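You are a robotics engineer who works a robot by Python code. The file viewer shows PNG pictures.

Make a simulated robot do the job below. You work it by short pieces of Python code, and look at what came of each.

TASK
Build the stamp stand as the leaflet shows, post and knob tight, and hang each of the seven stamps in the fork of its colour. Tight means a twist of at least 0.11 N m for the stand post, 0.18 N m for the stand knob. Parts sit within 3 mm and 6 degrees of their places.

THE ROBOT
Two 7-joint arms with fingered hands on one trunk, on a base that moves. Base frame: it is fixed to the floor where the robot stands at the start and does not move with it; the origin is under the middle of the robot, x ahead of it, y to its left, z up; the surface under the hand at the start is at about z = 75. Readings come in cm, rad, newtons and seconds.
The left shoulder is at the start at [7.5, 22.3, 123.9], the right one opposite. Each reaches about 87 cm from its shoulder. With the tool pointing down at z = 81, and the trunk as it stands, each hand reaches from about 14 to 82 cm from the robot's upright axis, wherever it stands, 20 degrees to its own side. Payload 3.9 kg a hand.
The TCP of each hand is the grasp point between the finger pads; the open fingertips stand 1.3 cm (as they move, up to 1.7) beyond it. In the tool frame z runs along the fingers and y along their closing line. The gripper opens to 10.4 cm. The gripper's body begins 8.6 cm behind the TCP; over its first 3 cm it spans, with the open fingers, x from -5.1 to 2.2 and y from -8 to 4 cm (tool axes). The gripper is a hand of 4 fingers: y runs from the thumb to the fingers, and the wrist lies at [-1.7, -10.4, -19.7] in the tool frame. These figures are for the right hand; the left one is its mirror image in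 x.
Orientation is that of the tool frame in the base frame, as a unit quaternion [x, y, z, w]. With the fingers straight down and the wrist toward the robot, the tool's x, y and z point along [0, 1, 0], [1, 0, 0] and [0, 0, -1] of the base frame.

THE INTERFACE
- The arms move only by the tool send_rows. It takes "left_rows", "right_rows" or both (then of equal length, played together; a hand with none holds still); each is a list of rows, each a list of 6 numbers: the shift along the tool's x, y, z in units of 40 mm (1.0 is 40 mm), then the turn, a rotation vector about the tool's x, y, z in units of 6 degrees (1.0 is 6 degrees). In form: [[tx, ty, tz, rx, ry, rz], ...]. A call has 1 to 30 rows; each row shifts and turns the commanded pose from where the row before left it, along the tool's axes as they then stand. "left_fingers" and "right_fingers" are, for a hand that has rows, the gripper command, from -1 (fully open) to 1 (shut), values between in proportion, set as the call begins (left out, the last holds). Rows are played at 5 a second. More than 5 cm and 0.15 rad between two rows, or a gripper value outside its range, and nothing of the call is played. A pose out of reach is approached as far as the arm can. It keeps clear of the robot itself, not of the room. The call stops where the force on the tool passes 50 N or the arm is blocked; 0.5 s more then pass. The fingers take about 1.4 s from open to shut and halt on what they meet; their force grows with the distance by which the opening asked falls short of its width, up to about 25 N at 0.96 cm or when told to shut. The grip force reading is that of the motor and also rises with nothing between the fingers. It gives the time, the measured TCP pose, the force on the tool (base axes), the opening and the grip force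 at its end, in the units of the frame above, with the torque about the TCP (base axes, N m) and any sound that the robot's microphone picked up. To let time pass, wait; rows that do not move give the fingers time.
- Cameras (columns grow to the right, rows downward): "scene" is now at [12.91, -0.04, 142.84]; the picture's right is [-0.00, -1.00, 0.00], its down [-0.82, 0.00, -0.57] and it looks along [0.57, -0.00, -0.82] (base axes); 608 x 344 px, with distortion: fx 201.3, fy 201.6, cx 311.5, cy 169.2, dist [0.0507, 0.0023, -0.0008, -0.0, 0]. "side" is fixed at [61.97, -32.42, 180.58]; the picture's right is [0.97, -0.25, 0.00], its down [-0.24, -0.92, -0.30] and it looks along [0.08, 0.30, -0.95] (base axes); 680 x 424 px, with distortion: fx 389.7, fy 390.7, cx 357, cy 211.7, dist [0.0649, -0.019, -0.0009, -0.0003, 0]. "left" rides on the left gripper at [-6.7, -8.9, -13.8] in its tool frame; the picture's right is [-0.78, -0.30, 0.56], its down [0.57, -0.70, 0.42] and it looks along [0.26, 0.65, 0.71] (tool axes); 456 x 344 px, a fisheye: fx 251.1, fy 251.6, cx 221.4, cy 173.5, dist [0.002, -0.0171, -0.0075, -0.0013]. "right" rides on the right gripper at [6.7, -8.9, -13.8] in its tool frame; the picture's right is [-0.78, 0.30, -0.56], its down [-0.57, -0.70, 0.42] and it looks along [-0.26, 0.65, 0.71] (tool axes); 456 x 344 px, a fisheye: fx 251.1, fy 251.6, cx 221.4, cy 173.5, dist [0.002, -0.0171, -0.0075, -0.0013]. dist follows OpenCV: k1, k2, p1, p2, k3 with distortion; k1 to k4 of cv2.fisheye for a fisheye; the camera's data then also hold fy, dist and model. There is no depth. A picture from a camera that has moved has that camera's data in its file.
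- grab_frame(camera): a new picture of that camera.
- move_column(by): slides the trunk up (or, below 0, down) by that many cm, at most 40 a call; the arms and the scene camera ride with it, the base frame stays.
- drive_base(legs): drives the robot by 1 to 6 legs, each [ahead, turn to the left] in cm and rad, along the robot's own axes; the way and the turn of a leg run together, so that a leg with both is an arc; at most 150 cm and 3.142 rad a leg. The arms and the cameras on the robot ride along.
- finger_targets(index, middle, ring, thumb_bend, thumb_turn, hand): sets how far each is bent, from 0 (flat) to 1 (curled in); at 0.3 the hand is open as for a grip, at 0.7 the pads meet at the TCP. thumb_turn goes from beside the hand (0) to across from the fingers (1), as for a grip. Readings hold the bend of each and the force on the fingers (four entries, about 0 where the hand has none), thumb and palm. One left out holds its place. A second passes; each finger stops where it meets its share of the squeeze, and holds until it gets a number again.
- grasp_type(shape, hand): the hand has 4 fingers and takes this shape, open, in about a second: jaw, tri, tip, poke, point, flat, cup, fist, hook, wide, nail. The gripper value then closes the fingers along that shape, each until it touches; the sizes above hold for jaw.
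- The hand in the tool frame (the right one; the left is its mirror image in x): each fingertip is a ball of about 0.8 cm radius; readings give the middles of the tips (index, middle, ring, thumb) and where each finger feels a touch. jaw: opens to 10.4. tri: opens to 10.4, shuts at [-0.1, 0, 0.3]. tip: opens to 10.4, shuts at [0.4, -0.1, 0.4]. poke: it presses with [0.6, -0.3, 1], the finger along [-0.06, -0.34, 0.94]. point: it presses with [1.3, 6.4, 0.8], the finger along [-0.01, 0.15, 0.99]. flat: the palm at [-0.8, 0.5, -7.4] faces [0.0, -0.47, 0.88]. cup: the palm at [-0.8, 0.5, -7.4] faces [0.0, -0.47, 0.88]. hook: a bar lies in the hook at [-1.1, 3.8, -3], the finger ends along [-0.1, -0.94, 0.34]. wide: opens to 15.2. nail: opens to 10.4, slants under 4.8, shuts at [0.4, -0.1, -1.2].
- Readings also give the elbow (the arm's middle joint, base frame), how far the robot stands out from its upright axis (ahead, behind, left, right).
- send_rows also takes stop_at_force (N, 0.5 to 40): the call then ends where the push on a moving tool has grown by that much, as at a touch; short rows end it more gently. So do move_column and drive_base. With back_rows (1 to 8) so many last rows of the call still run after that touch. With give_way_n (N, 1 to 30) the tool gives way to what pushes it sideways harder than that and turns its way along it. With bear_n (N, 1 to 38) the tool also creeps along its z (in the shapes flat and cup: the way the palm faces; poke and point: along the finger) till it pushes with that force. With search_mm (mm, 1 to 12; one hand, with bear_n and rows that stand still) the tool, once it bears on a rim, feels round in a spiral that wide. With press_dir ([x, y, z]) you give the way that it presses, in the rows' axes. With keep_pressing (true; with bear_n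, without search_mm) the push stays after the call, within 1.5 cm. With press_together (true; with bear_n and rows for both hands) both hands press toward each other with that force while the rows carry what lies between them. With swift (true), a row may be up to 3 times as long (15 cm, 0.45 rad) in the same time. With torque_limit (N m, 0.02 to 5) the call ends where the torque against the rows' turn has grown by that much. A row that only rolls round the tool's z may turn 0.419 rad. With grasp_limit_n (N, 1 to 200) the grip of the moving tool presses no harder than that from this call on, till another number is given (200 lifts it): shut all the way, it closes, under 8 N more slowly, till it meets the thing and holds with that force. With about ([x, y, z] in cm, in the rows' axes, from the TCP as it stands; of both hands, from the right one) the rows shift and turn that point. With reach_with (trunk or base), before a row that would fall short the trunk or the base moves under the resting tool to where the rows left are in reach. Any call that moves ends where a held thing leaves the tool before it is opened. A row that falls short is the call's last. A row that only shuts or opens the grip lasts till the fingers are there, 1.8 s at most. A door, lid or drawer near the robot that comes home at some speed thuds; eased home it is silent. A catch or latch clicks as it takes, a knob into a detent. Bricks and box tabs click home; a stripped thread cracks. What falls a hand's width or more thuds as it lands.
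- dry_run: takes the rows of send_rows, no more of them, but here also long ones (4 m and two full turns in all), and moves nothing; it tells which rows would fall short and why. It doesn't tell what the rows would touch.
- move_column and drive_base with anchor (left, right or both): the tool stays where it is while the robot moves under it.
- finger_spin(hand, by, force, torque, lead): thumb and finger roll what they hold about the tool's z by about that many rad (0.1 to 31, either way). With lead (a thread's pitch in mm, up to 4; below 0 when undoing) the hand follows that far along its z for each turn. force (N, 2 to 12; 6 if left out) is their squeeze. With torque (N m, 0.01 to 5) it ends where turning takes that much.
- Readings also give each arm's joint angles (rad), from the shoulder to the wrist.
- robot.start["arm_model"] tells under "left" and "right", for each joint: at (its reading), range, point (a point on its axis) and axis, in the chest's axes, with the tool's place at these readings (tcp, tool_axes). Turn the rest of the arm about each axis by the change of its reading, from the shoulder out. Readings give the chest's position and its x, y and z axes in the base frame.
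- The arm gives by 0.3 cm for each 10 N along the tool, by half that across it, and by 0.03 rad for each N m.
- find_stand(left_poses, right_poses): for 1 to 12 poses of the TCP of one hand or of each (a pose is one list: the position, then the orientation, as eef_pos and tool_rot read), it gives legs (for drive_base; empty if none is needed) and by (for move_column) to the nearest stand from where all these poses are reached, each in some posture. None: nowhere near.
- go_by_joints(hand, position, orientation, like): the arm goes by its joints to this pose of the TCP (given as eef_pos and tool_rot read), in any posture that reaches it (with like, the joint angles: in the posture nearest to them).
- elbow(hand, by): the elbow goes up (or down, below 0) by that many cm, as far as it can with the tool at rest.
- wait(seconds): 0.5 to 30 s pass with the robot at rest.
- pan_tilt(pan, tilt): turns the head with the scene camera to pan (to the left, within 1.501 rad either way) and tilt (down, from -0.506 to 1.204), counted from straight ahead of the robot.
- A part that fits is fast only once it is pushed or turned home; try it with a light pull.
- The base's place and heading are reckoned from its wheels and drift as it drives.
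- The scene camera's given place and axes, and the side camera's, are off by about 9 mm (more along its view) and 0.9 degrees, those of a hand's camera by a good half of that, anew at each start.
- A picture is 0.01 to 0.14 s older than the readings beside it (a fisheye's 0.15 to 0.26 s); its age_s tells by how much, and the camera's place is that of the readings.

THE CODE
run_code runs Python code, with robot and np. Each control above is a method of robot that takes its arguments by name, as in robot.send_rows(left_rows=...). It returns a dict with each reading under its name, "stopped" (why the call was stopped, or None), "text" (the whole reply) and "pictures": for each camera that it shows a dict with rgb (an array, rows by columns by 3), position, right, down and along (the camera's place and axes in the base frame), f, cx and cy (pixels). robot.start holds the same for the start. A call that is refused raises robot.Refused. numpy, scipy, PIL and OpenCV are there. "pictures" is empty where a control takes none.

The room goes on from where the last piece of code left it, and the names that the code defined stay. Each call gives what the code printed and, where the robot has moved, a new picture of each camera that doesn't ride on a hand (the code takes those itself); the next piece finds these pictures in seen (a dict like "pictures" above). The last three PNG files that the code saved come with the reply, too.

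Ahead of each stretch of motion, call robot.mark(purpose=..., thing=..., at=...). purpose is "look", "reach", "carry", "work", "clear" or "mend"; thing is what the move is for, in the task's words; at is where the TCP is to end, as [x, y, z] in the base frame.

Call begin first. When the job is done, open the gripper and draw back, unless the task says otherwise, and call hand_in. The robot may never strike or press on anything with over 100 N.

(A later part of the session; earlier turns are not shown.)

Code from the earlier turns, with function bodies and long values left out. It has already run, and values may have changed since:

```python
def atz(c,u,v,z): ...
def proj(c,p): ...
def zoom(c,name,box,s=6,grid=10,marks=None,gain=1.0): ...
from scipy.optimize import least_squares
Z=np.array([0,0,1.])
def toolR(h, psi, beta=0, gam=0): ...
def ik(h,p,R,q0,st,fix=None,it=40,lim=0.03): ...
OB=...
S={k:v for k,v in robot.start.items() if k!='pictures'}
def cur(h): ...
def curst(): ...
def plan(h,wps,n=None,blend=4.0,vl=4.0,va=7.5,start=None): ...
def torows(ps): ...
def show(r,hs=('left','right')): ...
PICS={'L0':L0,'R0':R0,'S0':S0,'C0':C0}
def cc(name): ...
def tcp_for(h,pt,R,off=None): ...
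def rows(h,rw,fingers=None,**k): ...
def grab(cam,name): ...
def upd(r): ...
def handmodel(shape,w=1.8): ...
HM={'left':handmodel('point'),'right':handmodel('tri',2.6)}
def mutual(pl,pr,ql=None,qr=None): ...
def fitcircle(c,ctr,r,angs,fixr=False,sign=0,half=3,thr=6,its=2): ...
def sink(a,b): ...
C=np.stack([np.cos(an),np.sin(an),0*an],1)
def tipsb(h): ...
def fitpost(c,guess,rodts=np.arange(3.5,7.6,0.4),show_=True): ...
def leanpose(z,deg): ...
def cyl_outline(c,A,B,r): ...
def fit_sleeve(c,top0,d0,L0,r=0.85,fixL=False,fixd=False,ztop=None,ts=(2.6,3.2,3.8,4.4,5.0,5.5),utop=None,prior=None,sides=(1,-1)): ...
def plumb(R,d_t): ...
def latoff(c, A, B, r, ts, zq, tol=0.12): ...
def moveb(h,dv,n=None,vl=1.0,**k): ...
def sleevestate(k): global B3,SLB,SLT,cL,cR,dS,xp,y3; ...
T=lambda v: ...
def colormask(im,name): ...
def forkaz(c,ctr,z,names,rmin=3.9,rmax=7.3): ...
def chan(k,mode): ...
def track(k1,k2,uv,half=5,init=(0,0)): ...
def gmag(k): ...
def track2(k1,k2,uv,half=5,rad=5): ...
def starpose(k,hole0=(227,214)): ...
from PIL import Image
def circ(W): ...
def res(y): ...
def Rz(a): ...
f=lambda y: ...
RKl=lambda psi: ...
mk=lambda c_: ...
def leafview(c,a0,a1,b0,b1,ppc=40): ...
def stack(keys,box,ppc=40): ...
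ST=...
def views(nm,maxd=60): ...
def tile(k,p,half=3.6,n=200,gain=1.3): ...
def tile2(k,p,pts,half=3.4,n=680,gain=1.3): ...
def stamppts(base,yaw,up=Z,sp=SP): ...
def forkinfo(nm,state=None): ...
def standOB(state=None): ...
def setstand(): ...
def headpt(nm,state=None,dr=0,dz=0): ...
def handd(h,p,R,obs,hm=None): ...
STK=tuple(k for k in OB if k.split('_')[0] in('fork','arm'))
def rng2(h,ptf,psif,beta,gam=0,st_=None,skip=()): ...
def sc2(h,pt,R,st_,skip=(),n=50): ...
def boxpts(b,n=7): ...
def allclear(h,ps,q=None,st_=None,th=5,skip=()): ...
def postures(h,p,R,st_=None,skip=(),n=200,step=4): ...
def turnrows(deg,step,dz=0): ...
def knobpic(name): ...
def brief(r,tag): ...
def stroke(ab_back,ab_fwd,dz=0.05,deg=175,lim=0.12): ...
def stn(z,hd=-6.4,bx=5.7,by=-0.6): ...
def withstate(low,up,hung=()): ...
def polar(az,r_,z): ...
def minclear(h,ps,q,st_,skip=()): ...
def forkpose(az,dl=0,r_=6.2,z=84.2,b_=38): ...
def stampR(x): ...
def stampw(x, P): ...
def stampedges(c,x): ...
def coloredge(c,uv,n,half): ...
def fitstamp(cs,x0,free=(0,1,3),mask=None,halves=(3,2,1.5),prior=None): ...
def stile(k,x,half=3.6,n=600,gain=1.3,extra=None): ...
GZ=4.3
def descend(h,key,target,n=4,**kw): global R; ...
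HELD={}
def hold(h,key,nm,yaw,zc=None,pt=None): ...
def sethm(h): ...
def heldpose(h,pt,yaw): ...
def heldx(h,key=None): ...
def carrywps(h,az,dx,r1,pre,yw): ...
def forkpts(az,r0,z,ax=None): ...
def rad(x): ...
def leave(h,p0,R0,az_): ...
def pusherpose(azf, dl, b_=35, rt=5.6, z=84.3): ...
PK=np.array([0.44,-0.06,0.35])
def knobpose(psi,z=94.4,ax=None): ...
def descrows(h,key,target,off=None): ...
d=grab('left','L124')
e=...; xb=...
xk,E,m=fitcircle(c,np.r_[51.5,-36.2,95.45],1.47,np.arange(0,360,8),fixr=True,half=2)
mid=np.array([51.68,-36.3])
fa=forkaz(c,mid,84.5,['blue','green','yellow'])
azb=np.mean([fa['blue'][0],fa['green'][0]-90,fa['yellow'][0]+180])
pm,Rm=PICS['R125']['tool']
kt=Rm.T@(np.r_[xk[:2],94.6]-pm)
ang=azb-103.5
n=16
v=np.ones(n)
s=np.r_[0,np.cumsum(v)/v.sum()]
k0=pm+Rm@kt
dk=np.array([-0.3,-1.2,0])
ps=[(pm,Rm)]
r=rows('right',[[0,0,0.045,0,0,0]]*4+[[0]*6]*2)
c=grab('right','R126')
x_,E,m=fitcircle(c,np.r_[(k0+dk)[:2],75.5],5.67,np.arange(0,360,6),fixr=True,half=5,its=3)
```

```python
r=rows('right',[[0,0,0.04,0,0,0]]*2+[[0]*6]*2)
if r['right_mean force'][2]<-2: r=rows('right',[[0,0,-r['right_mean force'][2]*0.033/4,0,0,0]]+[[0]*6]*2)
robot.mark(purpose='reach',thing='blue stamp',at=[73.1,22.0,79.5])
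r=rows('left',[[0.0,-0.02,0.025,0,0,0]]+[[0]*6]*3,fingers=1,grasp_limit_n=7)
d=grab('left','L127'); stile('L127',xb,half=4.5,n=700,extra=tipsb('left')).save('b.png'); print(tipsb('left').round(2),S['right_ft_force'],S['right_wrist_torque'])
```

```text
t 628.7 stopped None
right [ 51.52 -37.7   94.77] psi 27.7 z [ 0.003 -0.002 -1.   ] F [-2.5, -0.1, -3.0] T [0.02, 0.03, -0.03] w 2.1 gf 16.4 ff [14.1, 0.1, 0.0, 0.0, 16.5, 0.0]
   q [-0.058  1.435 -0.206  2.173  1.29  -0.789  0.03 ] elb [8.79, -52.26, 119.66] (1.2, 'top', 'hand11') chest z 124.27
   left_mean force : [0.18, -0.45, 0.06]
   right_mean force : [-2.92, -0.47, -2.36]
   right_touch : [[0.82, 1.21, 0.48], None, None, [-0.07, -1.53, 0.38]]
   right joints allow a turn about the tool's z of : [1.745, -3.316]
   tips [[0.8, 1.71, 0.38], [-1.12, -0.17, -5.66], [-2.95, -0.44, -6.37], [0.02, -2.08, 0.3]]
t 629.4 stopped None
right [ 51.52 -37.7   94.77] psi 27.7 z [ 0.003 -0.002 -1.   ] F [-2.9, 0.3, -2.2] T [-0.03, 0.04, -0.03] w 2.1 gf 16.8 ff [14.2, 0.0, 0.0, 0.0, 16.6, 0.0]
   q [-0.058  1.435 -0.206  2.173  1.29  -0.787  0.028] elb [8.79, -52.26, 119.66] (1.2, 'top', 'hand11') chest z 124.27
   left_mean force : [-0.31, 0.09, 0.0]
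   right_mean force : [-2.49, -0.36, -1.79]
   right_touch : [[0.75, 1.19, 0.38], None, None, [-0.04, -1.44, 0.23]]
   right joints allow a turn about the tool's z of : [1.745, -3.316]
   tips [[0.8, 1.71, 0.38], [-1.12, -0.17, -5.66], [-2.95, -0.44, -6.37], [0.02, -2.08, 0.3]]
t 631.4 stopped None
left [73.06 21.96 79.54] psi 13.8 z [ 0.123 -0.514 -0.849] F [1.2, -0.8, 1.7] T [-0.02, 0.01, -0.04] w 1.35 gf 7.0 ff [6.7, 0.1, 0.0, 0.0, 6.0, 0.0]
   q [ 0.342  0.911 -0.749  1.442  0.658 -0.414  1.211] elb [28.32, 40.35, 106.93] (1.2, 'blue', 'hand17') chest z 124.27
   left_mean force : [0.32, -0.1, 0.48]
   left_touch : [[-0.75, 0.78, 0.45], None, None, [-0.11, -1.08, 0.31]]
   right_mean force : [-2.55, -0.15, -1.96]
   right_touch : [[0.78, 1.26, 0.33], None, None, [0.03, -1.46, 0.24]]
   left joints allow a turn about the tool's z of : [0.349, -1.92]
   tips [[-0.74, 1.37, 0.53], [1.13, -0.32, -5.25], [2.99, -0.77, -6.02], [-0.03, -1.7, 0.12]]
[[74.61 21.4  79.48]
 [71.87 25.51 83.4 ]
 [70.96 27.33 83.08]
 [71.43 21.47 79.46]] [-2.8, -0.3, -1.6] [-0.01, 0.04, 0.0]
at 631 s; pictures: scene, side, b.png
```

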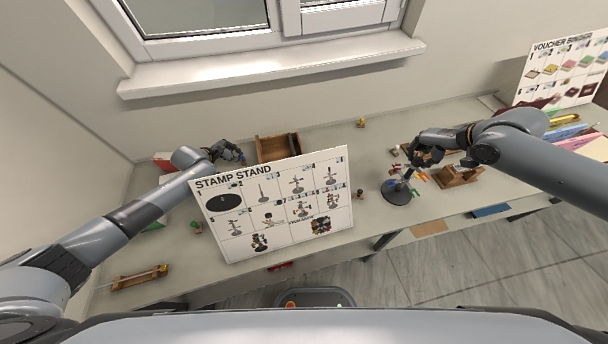

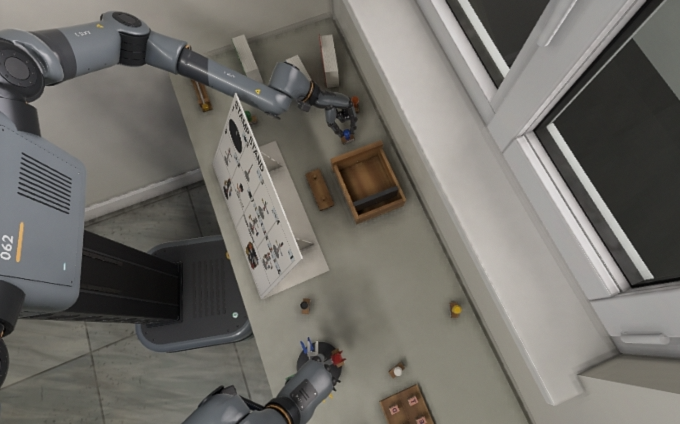

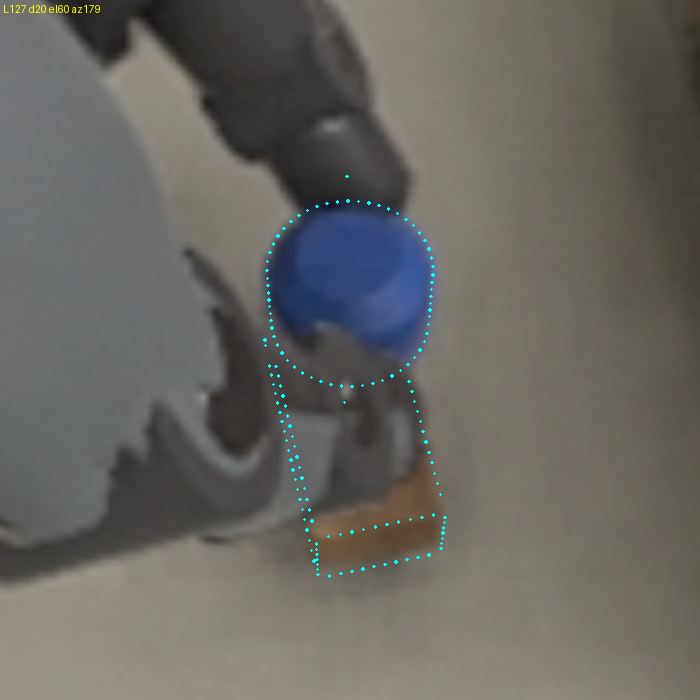

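```python
hold('left','L127','blue',12.0); OB.pop('blue',None)
AX=np.array([51.12,-37.45]); withstate(100.3-135,100.3-135,['red']); OB['plate']=(np.r_[AX,75.4],np.array([5.2,5.2,0.6]),np.eye(3))
az=100.3; yw=az-90; x0=heldx('left','L127'); pre=headpt('blue',dr=2.9,dz=0.5); base=polar(az,9.0,pre[2])
wps=[heldpose('left',x0[:3]+[0.1,0.4,2.5],12),heldpose('left',[73,23.3,87],8),heldpose('left',[71.5,21,97],3),heldpose('left',[68,0,100.5],3),heldpose('left',[62,-25,100.5],7),heldpose('left',base+[1,-0.1,11],yw),heldpose('left',base+Z*6.5,yw)]
pl_=plan('left',wps,vl=3.3,va=5,blend=3); ql=allclear('left',pl_,skip=('table',),th=3.5)
allclear('left',plan('left',[heldpose('left',base+Z*0.3,yw),heldpose('left',pre,yw),heldpose('left',headpt('blue',dz=0.4),yw),heldpose('left',headpt('blue'),yw)],start=wps[-1],vl=1,blend=1),q=ql,th=3,skip=('fork_blue','arm_blue'))
pr,Rr=cur('right'); HM['right']=handmodel('tip',4.2)
wr=[(pr+np.array([-0.1,0,3.6]),Rr),(knobpose(118,99.5)[0]+np.array([0.5,-4.5,0]),toolR('right',118))]
pr_=plan('right',wr,vl=1.6,va=7.5,blend=1.5); pr_=[pr_[0]]*3+pr_; pr_+=[pr_[-1]]*(len(pl_)-len(pr_)); allclear('right',pr_,th=3); mutual(pl_,pr_); print(len(pl_),len(pr_))
```

```text
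held [-0.31 -0.16  0.44] world [72.99 21.39 79.3 ]
left rows 27 err 0.0 margin (0.51, 4) q [ 0.82  0.11 -1.38  1.67 -0.01 -1.43  2.2 ] elb [ 37.  16. 105.] {'fork_white': (1.7, 'hand23', 24), 'leaflet': (2.0, 'fore', 0), 'orange': (2.4, 'hand13', 0), 'sill': (3.3, 'hand6', 5)}
left rows 12 err 0.0 margin (0.37, 2) q [ 0.81 -0.03 -1.46  1.34 -0.05 -1.25  2.29] elb [ 35.  12. 104.] {'leaflet': (1.9, 'hand5', 5), 'fork_white': (1.9, 'hand6', 11)}
right rows 27 err 0.0 margin (0.09, 6) q [ 0.66  1.13 -0.42  1.49  1.91 -1.92 -1.69] elb [ 23. -49. 117.] {'top': (1.2, 'hand11', 0)}
mutual (8.9, 25, 'hand19', 'hand17')
28 28
at 631 s; pictures: none, as the robot has not moved
```

```python
robot.mark(purpose='carry',thing='blue stamp',at=[float(v) for v in heldpose('left',headpt('blue'),yw)[0].round(1)])
r=upd(robot.send_rows(left_rows=torows(pl_),right_rows=torows(pr_),right_fingers=0.2)); show(r); print(r.get('heard'))
c=grab('right','R128'); d=grab('left','L128'); xs=heldx('left','L128'); print(xs.round(2),S['left_fingertips'])
for c_ in(c,d):
    x_,E,m=fitcircle(c_,np.r_[AX,75.5],5.67,np.arange(0,360,6),fixr=True); print(x_.round(2),len(E),round(m,3),forkaz(c_,x_[:2],84.3,['blue','green','yellow']))
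fp=forkpts(az,5.25,84.3)
stile('L128',xs,half=5.5,n=750,extra=fp).save('a.png')
Image.fromarray(np.hstack([d['rgb'],c['rgb']])).resize((1596,602),Image.LANCZOS).save('b.png')
```

```text
t 639.0 stopped None
left [ 49.4  -28.03  92.24] psi 11.8 z [ 0.102 -0.516 -0.851] F [-0.7, 0.2, -0.1] T [-0.01, -0.01, -0.02] w 1.36 gf 6.7 ff [6.1, 0.1, 0.0, 0.0, 6.0, 0.0]
   q [ 0.806  0.113 -1.372  1.674 -0.012 -1.435  2.185] elb [36.58, 15.91, 104.46] (2.1, 'fork_white', 'hand20') chest z 124.24
right [ 52.04 -41.58  99.39] psi 117.8 z [ 0.  0. -1.] F [-0.2, -0.5, -0.1] T [0.0, 0.0, -0.01] w 4.21 gf 0.2 ff [0.0, 0.1, 0.0, 0.0, 0.0, 0.0]
   q [ 0.672  1.159 -0.461  1.497  1.936 -1.883 -1.696] elb [23.26, -49.15, 117.68] (4.5, 'top', 'hand17') chest z 124.24
   left_touch : [[-0.73, 0.68, 0.35], None, None, [-0.1, -1.18, 0.37]]
   left joints allow a turn about the tool's z of : [5.934, -0.698]
   right joints allow a turn about the tool's z of : [4.189, -1.571]
None
[ 49.4  -28.57  92.    10.02   0.11   0.15] [[-0.76, 1.19, 0.42], [1.12, -0.24, -5.68], [3.04, -0.42, -6.42], [-0.03, -1.82, 0.28]]
[ 51.08 -37.38   5.67] 49 0.028 {'blue': (107.7, 5.57, np.float64(0.28)), 'green': (190.7, 5.18, np.float64(3.52)), 'yellow': (280.2, 5.35, np.float64(6.1))}
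[ 51.01 -37.45   5.67] 57 0.044 {'blue': (101.6, 5.21, np.float64(4.79)), 'green': (190.3, 5.21, np.float64(3.73)), 'yellow': (280.7, 4.65, np.float64(1.49))}
at 639 s; pictures: scene, side, a.png, b.png
```

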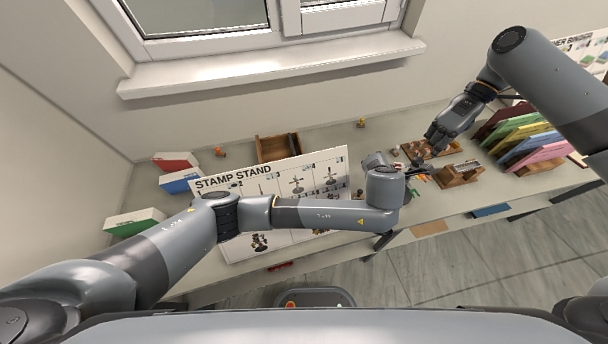

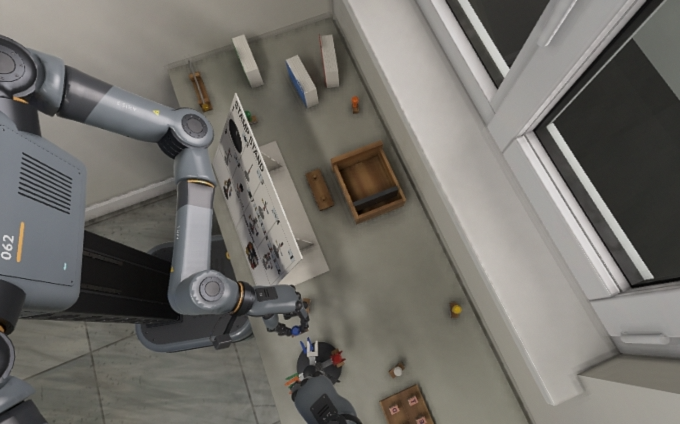

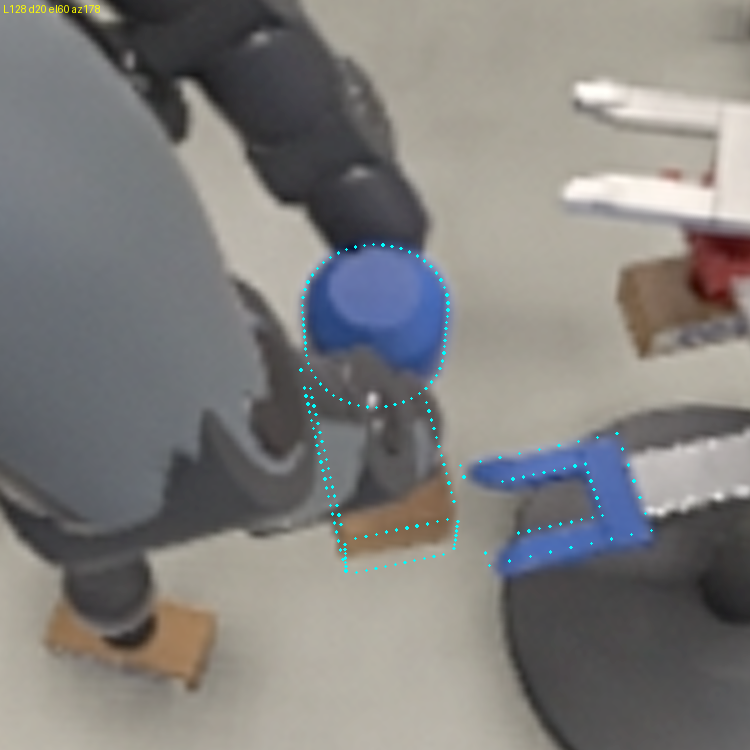

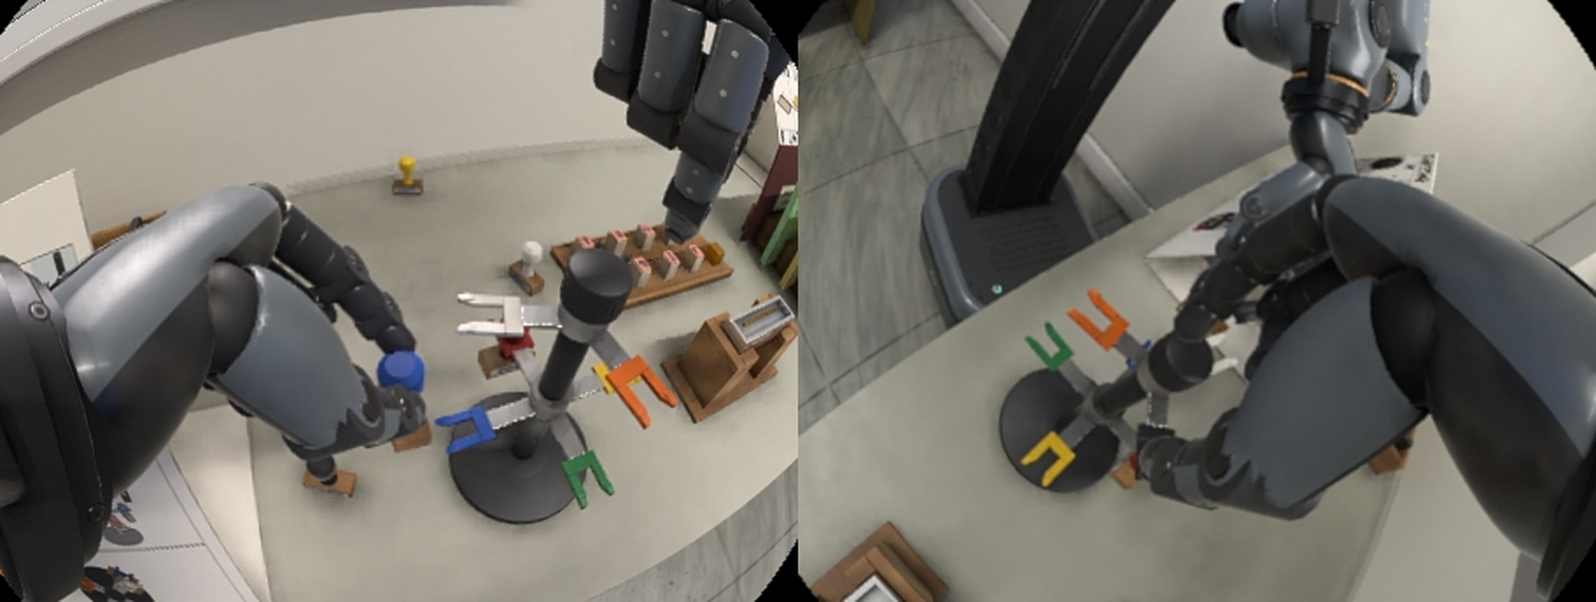

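```python
def forkedges(c,f):   # f = seat x,y,z(top), azimuth
    Rr_=Rz(f[3]); cam=Rr_.T@(np.array(c['position'])-np.array(f[:3])); P=[];Tn=[]
    def seg(a,b,nrm,n):
        a=np.array(a+[0.]);b=np.array(b+[0.]); dz=-0.3 if (cam-a)[:2]@np.array(nrm)>0 else 0
        for t in (np.arange(n)+.5)/n: P.append(a+t*(b-a)+dz*Z); Tn.append((b-a)/np.linalg.norm(b-a))
    for s in(-1,1):
        seg([-1.25,s*1.05],[0.9,s*1.05],[0,s],12); seg([-0.45,s*0.55],[0.9,s*0.55],[0,-s],8); seg([-1.3,s*0.68],[-1.3,s*1.0],[-1,0],2)
    seg([-0.5,-0.45],[-0.5,0.45],[1,0],6)
    return np.array(P),np.array(Tn)
def forkw(f,P): return np.array(f[:3])+P@Rz(f[3]).T
def fitfork(cs,f0,free=(0,1,3),mask=None,halves=(3,2,1.5)):
    f=np.array(f0,float); free=list(free); cs=cs if isinstance(cs,list) else [cs]
    for half in halves:
        dat=[]
        for ci,c in enumerate(cs):
            P,Tn=forkedges(c,f); uv=proj(c,forkw(f,P)); d_=proj(c,forkw(f,P+0.01*Tn))-uv; n=np.stack([d_[:,1],-d_[:,0]],1); n/=np.linalg.norm(n,axis=1)[:,None]+1e-9
            E=coloredge(c,uv,n,half); ok=E[:,1]>10
            if mask is not None: ok&=mask(ci,uv)
            dat.append((c,P[ok],n[ok],(uv+n*E[:,:1])[ok]))
        def fn(y):
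            f_=f.copy(); f_[free]=y; return np.concatenate([np.sum((proj(c,forkw(f_,P))-q)*n,1) for c,P,n,q in dat])
        s_=least_squares(fn,f[free],loss='soft_l1',f_scale=0.4); f[free]=s_.x
    return f,float(np.median(np.abs(s_.fun))),len(s_.fun)
def seat0(nm): a,r_,z=forkinfo(nm); return np.r_[polar(a,r_,z),a]
def fpts(c,f): return forkw(f,forkedges(c,f)[0])
def handmask(h):
    return (lambda i,uv:(uv[:,0]>243)|((uv[:,1]<219)&(uv[:,1]>198)&(uv[:,0]>208))|(uv[:,1]>257)) if h=='left' else (lambda i,uv:(uv[:,0]<200)|((uv[:,1]<222)&(uv[:,1]>201)&(uv[:,0]<240))|(uv[:,1]>264))
d=cc('L128'); f,e,n=fitfork(d,seat0('blue'),halves=(2,1.5,1)); print('fork',f.round(2),e,n,rad(f))
x,e,n=fitstamp(d,xs,free=(0,1,3,4,5),mask=handmask('left'),prior=[0.15,0.15,1,4,5,5]); print(x.round(2),e,n)
stile('L128',x,half=5.5,n=750,extra=fpts(d,f)).save('a.png'); zoom(d,'b.png',(190,180,300,280),s=8,grid=10,marks=proj(d,stampw(x,stampedges(d,x)[0])))
# the red case for comparison
d2=cc('L118'); f2,e,n=fitfork(d2,np.r_[50.67,-30.93,84.3,98.5],halves=(2,1.5,1)); print('red fork',f2.round(2),e,n)
```

```text
fork [ 50.11 -32.3   84.3  100.39] 0.06263269723509116 50 (np.float64(5.250915384338177), np.float64(101.08270896908192))
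[ 4.938e+01 -2.858e+01  9.200e+01  8.340e+00  3.000e-02 -3.940e+00] 0.15144637163968247 62
red fork [ 50.77 -31.01  84.3   98.1 ] 0.10423039594765054 50
at 639 s; pictures: a.png, b.png
```

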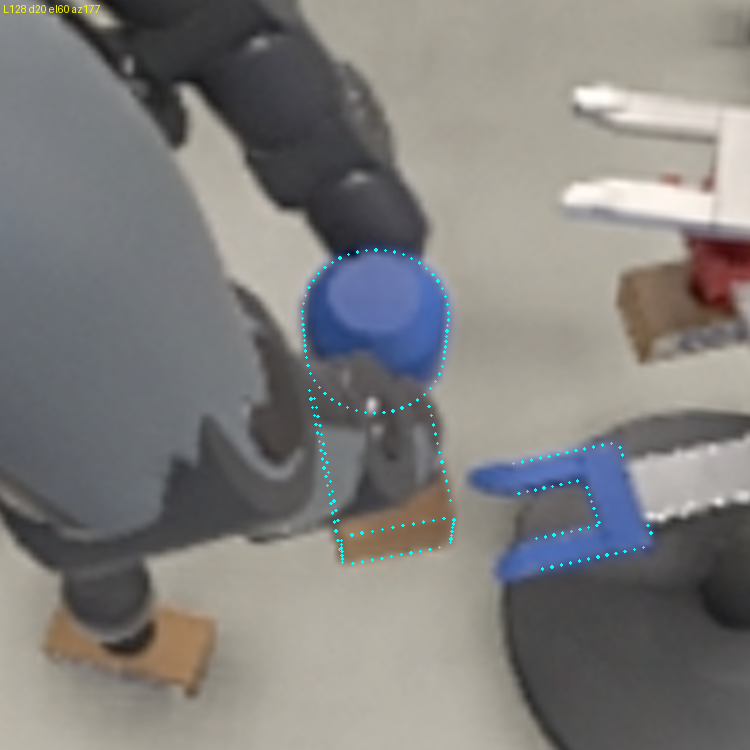

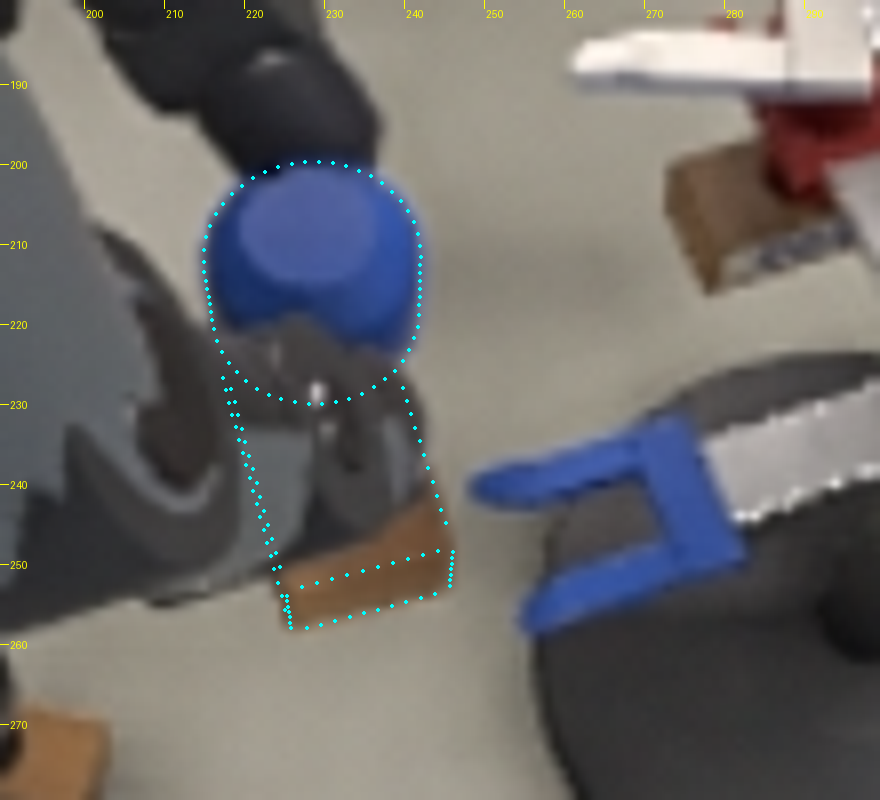

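```python
def sethold(h,key,x):
    pm,Rm=PICS[key]['tool']; HELD[h]['p']=Rm.T@(np.array(x[:3])-pm); HELD[h]['R']=Rm.T@stampR(x); sethm(h)
def seatpt(f,dr=0,dz=0): return np.array(f[:3])+Rz(f[3])[:,0]*dr+Z*(GZ-3.5+dz)
sethold('left','L128',x); yw=f[3]-90
ps=plan('left',[heldpose('left',seatpt(f,3.6,0.9),yw),heldpose('left',seatpt(f,2.7,0.5),yw)],vl=1.5,va=3,blend=1,start=PICS['L128']['tool']); allclear('left',ps,th=2.5)
r=upd(robot.send_rows(left_rows=torows(ps))); show(r,('left',))
d=grab('left','L129'); xs=heldx('left','L129')
f,e,n=fitfork(d,f,halves=(2.5,1.5,1)); print('fork',f.round(2),e,n,rad(f))
x,e,n=fitstamp(d,xs,free=(0,1,3,4,5),mask=handmask('left'),prior=[0.15,0.15,1,4,5,5]); print(xs.round(2),x.round(2),e,n)
def relfork(x,f): return (Rz(f[3]).T@(stampw(x,3.0*Z)-np.array(f[:3])+0.5*Z)).round(2)
print('neck in fork frame',relfork(x,f))
stile('L129',x,half=4.5,n=750,extra=fpts(d,f)).save('a.png')
```

```text
left rows 6 err 0.0 margin (0.45, 2) q [ 0.77  0.05 -1.42  1.47 -0.01 -1.31  2.26] elb [ 35.  15. 103.] {'fork_blue': (0.4, 'hand21', 5), 'fork_white': (2.0, 'hand20', 0), 'leaflet': (2.1, 'hand5', 3)}
t 640.6 stopped None
left [ 49.79 -29.22  85.88] psi 13.9 z [ 0.064 -0.515 -0.855] F [-0.2, -0.8, 0.1] T [0.02, 0.02, -0.01] w 1.37 gf 6.9 ff [6.1, 0.0, 0.0, 0.1, 6.1, 0.0]
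   q [ 0.761  0.047 -1.414  1.477 -0.016 -1.314  2.253] elb [35.52, 14.45, 102.99] (0.4, 'fork_blue', 'hand21') chest z 124.25
   left_touch : [[-0.74, 0.66, 0.34], None, None, [-0.06, -1.11, 0.31]]
   left joints allow a turn about the tool's z of : [6.283, -0.524]
fork [ 50.18 -32.44  84.3  100.51] 0.09508673377181998 50 (np.float64(5.101889266616236), np.float64(100.62959145756359))
[ 4.970e+01 -2.972e+01  8.567e+01  1.052e+01  1.000e-02 -7.000e-02] [ 49.7  -29.72  85.67   9.76  -0.12  -0.17] 0.17753914600283516 62
neck in fork frame [ 2.76 -0.02  0.57]
at 641 s; pictures: scene, side, a.png
```

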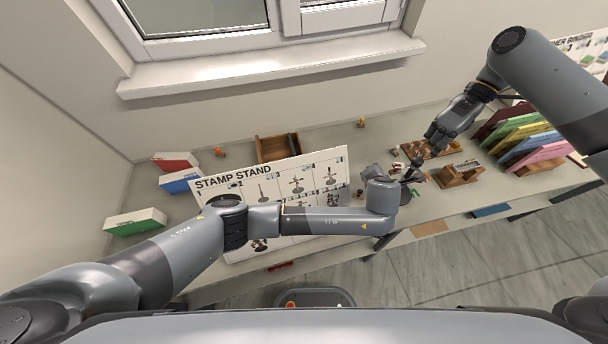

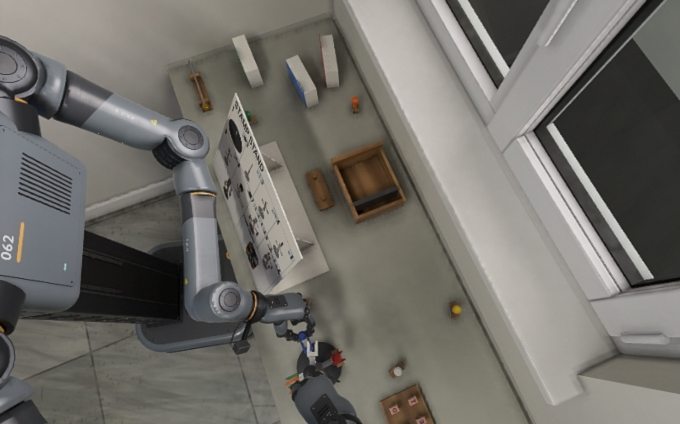

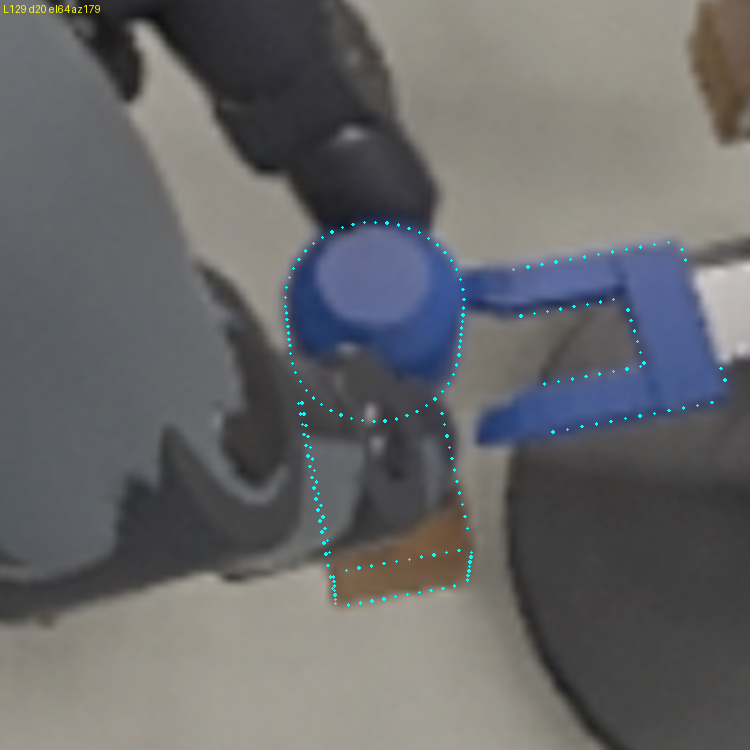

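```python
def insertrows(h,key,x,f,gap=0.04):
    pm,Rm=PICS[key]['tool']; rel=relfork(x,f); Rf=Rz(f[3]); TT=lambda v:[float(a) for a in Rm.T@(Rf@np.array(v))/4]+[0,0,0]
    w=(0.1,0.2,0.22,0.2,0.14,0.09,0.05); wl_=(0.7,0.3,0,0,0,0,0); dz=max(rel[2]-0.4,0)
    return [TT([-(rel[0]-gap)*a,-rel[1]*b,-dz*a]) for a,b in zip(w,wl_)]+[TT([0,0,-0.12])]*2+[TT([0,0,-0.07])]*7
r=rows('left',insertrows('left','L129',x,f),stop_at_force=1.8)
d=grab('left','L130'); xs=heldx('left','L130')
x,e,n=fitstamp(d,xs,free=(0,1,3,4,5),mask=handmask('left'),prior=[0.15,0.15,1,4,5,5]); print(xs.round(2),x.round(2),e,n); print('neck in fork frame',relfork(x,f))
stile('L130',x,half=4.5,n=750,extra=fpts(d,f)).save('a.png')
```

```text
t 642.8 stopped stopped in row 8 (left hand): the force on the tool changed by as much as was asked; the commanded pose now lies on the row's line, as far along as the tool got
left [ 50.28 -31.75  85.68] psi 13.9 z [ 0.066 -0.515 -0.855] F [-1.1, 1.1, 0.3] T [-0.01, 0.01, 0.0] w 1.37 gf 7.4 ff [5.5, 0.1, 0.1, 0.1, 6.4, 0.0]
   q [ 0.831 -0.031 -1.436  1.351  0.037 -1.276  2.288] elb [35.33, 11.39, 104.54] (-0.1, 'fork_blue', 'hand21') chest z 124.04
   left_touch : [[-0.55, 0.62, 0.33], None, None, [-0.08, -1.15, 0.32]]
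   left joints allow a turn about the tool's z of : [2.967, -0.349]
   stopped in row 8 (left hand) : the force on the tool changed by as much as was asked; the commanded pose now lies on the row's line, as far along as the tool got
   tips [[-0.76, 1.19, 0.42], [1.12, -0.24, -5.68], [3.04, -0.42, -6.42], [-0.03, -1.82, 0.28]]
[ 5.019e+01 -3.230e+01  8.539e+01  1.046e+01 -2.000e-02 -2.100e-01] [ 50.16 -32.33  85.39   2.11   0.66   0.16] 0.2443498775921063 50
neck in fork frame [0.13 0.   0.29]
at 643 s; pictures: scene, side, a.png
```

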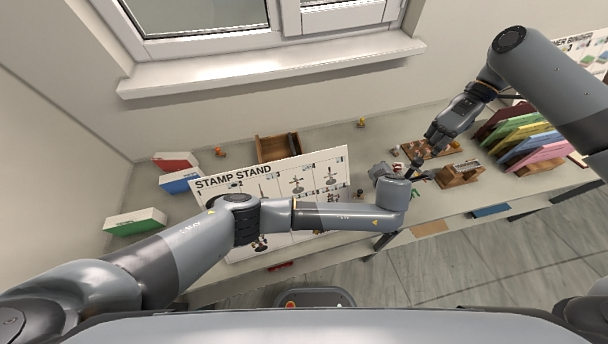

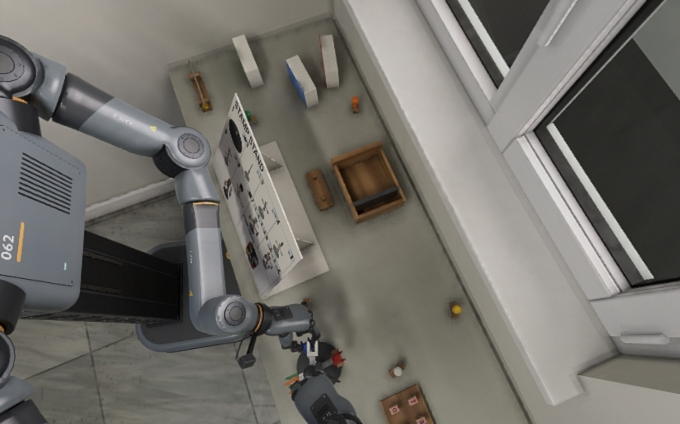

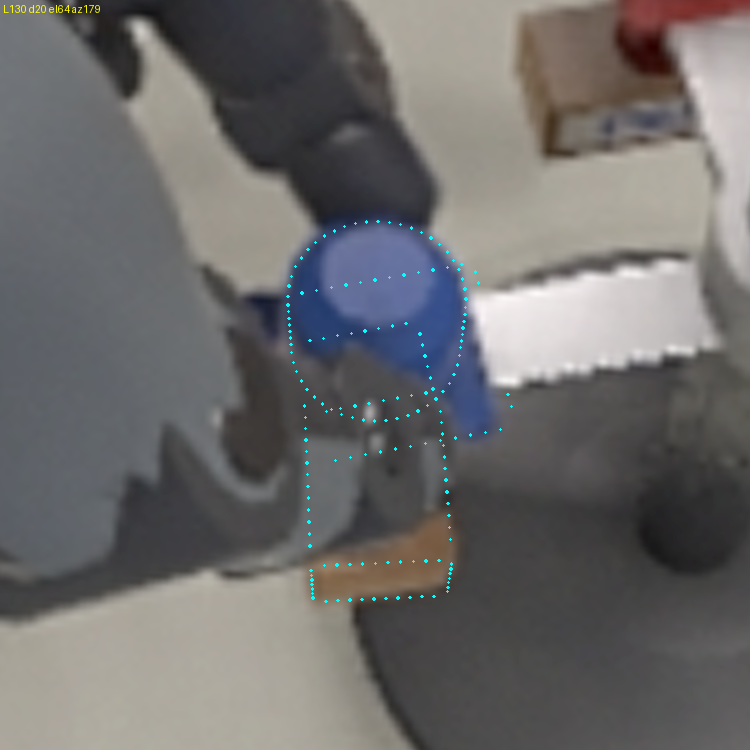

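```python
ims=[]
for k in('L129','L130'):
    im=Image.fromarray((255*(PICS[k]['rgb']/255.)**(1/1.4)).astype(np.uint8)).crop((205,190,265,270)).resize((660,880),Image.BICUBIC); ims.append(im)
Image.fromarray(np.hstack(ims)).save('a.png')
m2=lambda i,uv:(uv[:,0]>243.5)|((uv[:,1]<216)&(uv[:,1]>203)&(uv[:,0]>208))|(uv[:,1]>251+ (243-uv[:,0])*0.0)
for k,xi in(('L129',heldx('left','L129')),('L130',heldx('left','L130'))):
    for y0 in(2,10):
        xi[3]=y0; x_,e,n=fitstamp(cc(k),xi,free=(0,1,3,4,5),mask=m2,prior=[0.15,0.15,1,15,8,8],halves=(2,1.5,1,1)); print(k,x_.round(2),round(e,2),n)
```

```text
L129 [ 49.75 -29.72  85.67   6.97  -0.75   0.41] 0.16 60
L129 [ 49.75 -29.72  85.67   6.98  -0.76   0.43] 0.16 60
L130 [ 50.24 -32.32  85.39   4.52   2.41   0.74] 0.27 57
L130 [ 50.23 -32.32  85.39   4.68   2.38   0.61] 0.22 56
at 643 s; pictures: a.png
```

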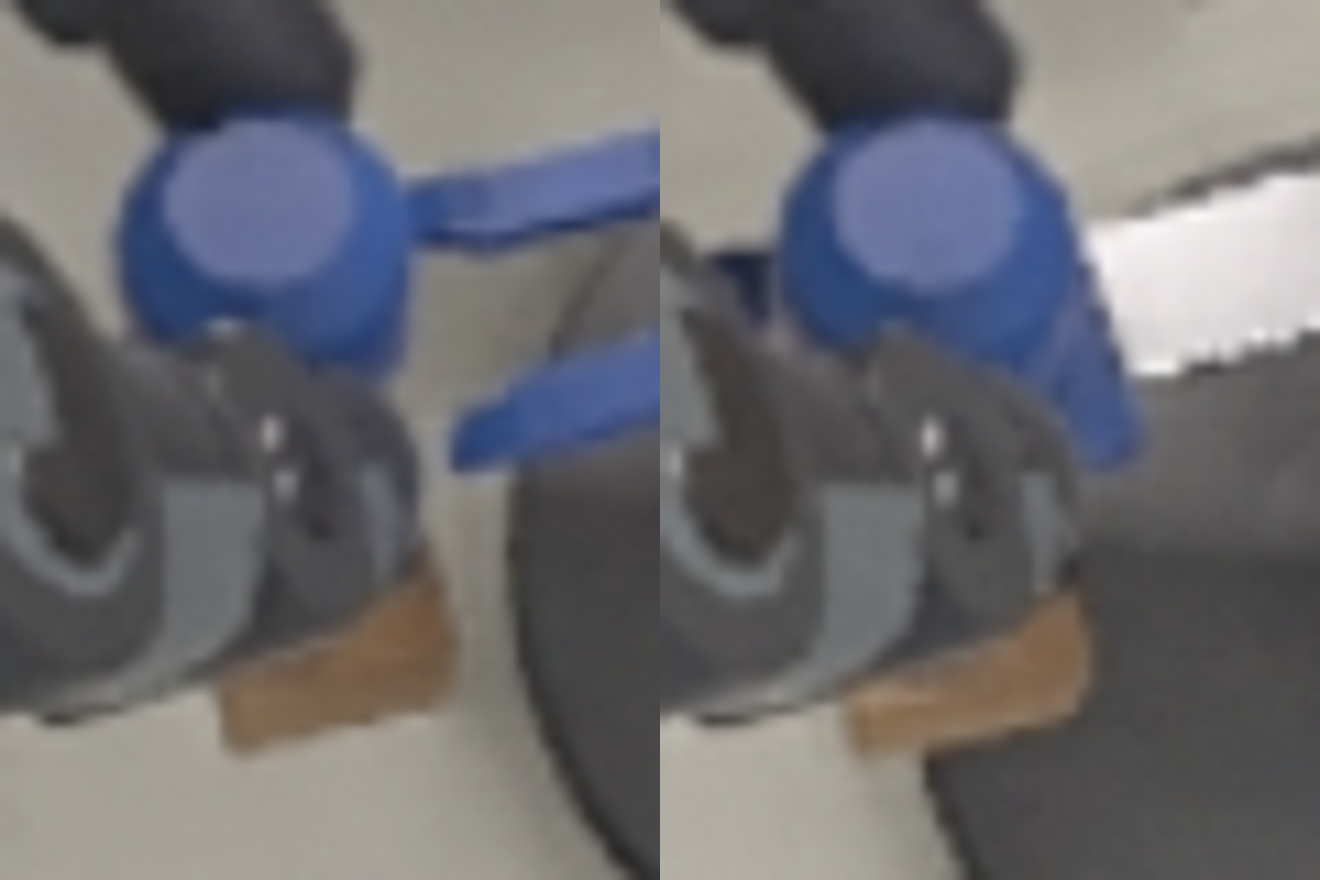

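```python
d=cc('L129'); A=atz(d,225.4,257.9,81.37); B=atz(d,245.1,253.4,81.37); print('end edge azimuth',np.degrees(np.arctan2(*(A-B)[1::-1])).round(1),np.linalg.norm(A-B).round(2))
pm,R=PICS['L130']['tool']; u=Rz(f[3])[:,0]
r=rows('left',[T(u*0.1-Z*0.1)]+[T(-Z*0.07)]*7,stop_at_force=1.6)
d=grab('left','L131'); xs=heldx('left','L131'); print(xs.round(2),relfork(xs,f))
stile('L131',xs,half=4.5,n=750,extra=fpts(d,f)).save('a.png')
```

```text
end edge azimuth 98.5 1.72
t 644.3 stopped stopped in row 5 (left hand): the force on the tool changed by as much as was asked; the commanded pose now lies on the row's line, as far along as the tool got
left [ 50.29 -31.73  85.47] psi 13.9 z [ 0.064 -0.515 -0.855] F [-1.0, 0.4, 0.3] T [-0.01, 0.01, 0.01] w 1.37 gf 7.3 ff [6.1, 0.0, 0.1, 0.1, 6.2, 0.0]
   q [ 0.873 -0.017 -1.475  1.358  0.075 -1.271  2.334] elb [36.43, 11.53, 105.24] (-0.3, 'fork_blue', 'hand20') chest z 124.05
   left_touch : [[-0.64, 0.7, 0.42], None, None, [-0.11, -1.11, 0.23]]
   left joints allow a turn about the tool's z of : [2.967, -0.524]
   stopped in row 5 (left hand) : the force on the tool changed by as much as was asked; the commanded pose now lies on the row's line, as far along as the tool got
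   tips [[-0.76, 1.19, 0.42], [1.12, -0.24, -5.68], [3.04, -0.42, -6.42], [-0.03, -1.82, 0.28]]
[ 5.021e+01 -3.232e+01  8.519e+01  1.050e+01 -5.000e-02 -9.000e-02] [ 0.11 -0.06  0.09]
at 644 s; pictures: scene, side, a.png
```

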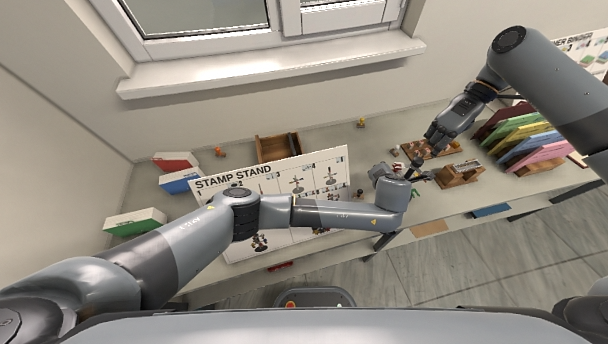

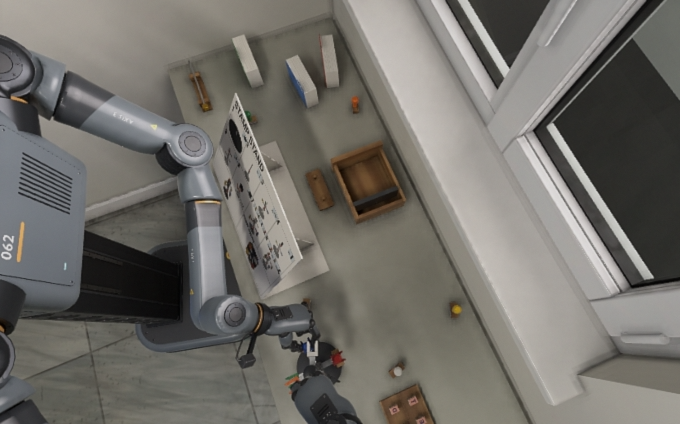

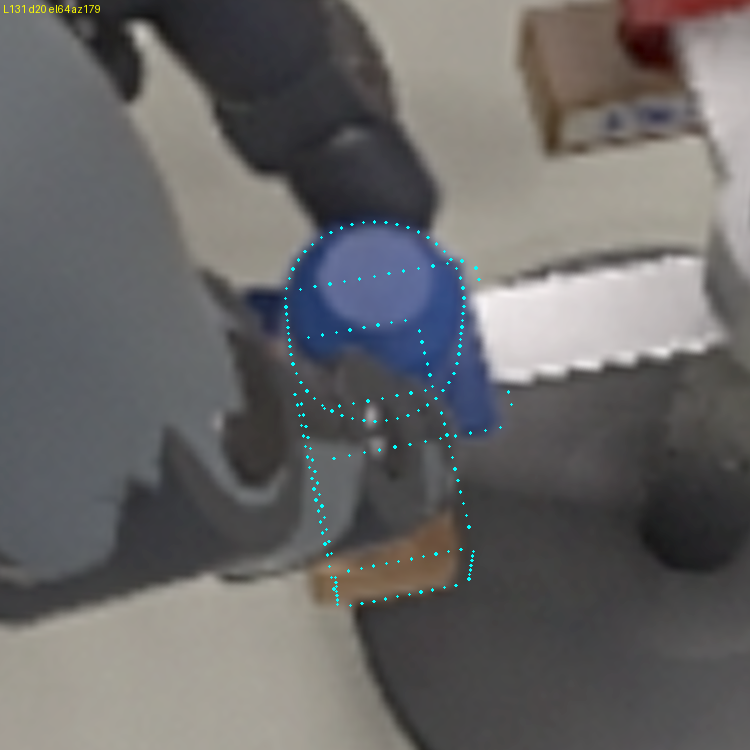

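```python
HM['left']=handmodel('tip',3.4); withstate(100.4-135,100.4-135,['red','blue'])
pl0,Rl0=PICS['L131']['tool']; az=f[3]
for psi,b_ in((3,31),(-3,31)):
    RG=toolR('left',psi,b_); pG=tcp_for('left',np.r_[ST['green'],75+GZ],RG)
    wps=leave('left',pl0,Rl0,az)+[(np.array([54,-26.5,98.5]),Rl0),(np.array([63,-20,101]),toolR('left',8,28)),(np.array([65,4,102]),toolR('left',0,29)),(np.array([62,29,100]),toolR('left',psi-4,b_)),(pG+np.array([4,1.5,11]),RG),(pG+np.array([0,0.6,3.6]),RG)]
    ps=plan('left',wps[:2],vl=2.0,va=5,blend=2,start=(pl0,Rl0))[:-1]; ps=ps+plan('left',wps[2:],vl=4.3,va=5,blend=3.5,start=ps[-1])[1:]
    q=allclear('left',ps,th=3.5,skip=('head_blue','fork_blue','block_blue')); allclear('left',plan('left',[(pG,RG)],start=wps[-1],vl=1),q=q,th=3.5)
    q=np.array(S['left_joint angles']); o=[]
    for pp,RR in ps[1:]: q,e=ik('left',pp,RR,q,curst()); o.append(q[[4,5,6]].round(1).tolist())
    print(o[-12:])
```

```text
left rows 27 err 17.4 margin (0.03, 3) q [ 1.99  2.18 -2.54  2.03  2.83 -0.17 -0.93] elb [ 14.  49. 130.] {'lwall': (1.3, 'fore', 26), 'fork_white': (2.0, 'hand17', 2), 'leaflet': (2.3, 'hand5', 6)}
left rows 5 err 25.1 margin (0.03, 3) q [ 2.08  2.24 -2.54  2.03  2.83 -0.14 -1.  ] elb [ 14.  49. 129.] {'lwall': (1.2, 'fore', 2)}
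[[0.8, -0.8, 1.4], [0.9, -0.7, 1.4], [1.1, -0.5, 1.3], [1.3, -0.4, 1.1], [1.6, -0.3, 0.8], [1.9, -0.2, 0.5], [2.3, -0.2, 0.1], [2.7, -0.2, -0.3], [2.8, -0.2, -0.6], [2.8, -0.2, -0.7], [2.8, -0.2, -0.9], [2.8, -0.2, -0.9]]
left rows 27 err 18.4 margin (0.03, 3) q [ 2.02  2.13 -2.54  1.98  2.83 -0.25 -1.03] elb [ 16.  49. 131.] {'lwall': (1.5, 'fore', 26), 'fork_white': (2.0, 'hand17', 2), 'leaflet': (2.3, 'hand5', 6)}
left rows 5 err 26.0 margin (0.03, 3) q [ 2.11  2.18 -2.54  1.99  2.83 -0.22 -1.09] elb [ 15.  49. 130.] {'lwall': (1.3, 'fore', 4)}
[[0.9, -0.8, 1.4], [1.0, -0.6, 1.3], [1.2, -0.5, 1.1], [1.5, -0.4, 0.9], [1.9, -0.4, 0.5], [2.2, -0.4, 0.1], [2.5, -0.3, -0.2], [2.8, -0.3, -0.5], [2.8, -0.3, -0.7], [2.8, -0.3, -0.8], [2.8, -0.3, -1.0], [2.8, -0.3, -1.0]]
at 644 s; pictures: none, as the robot has not moved
```

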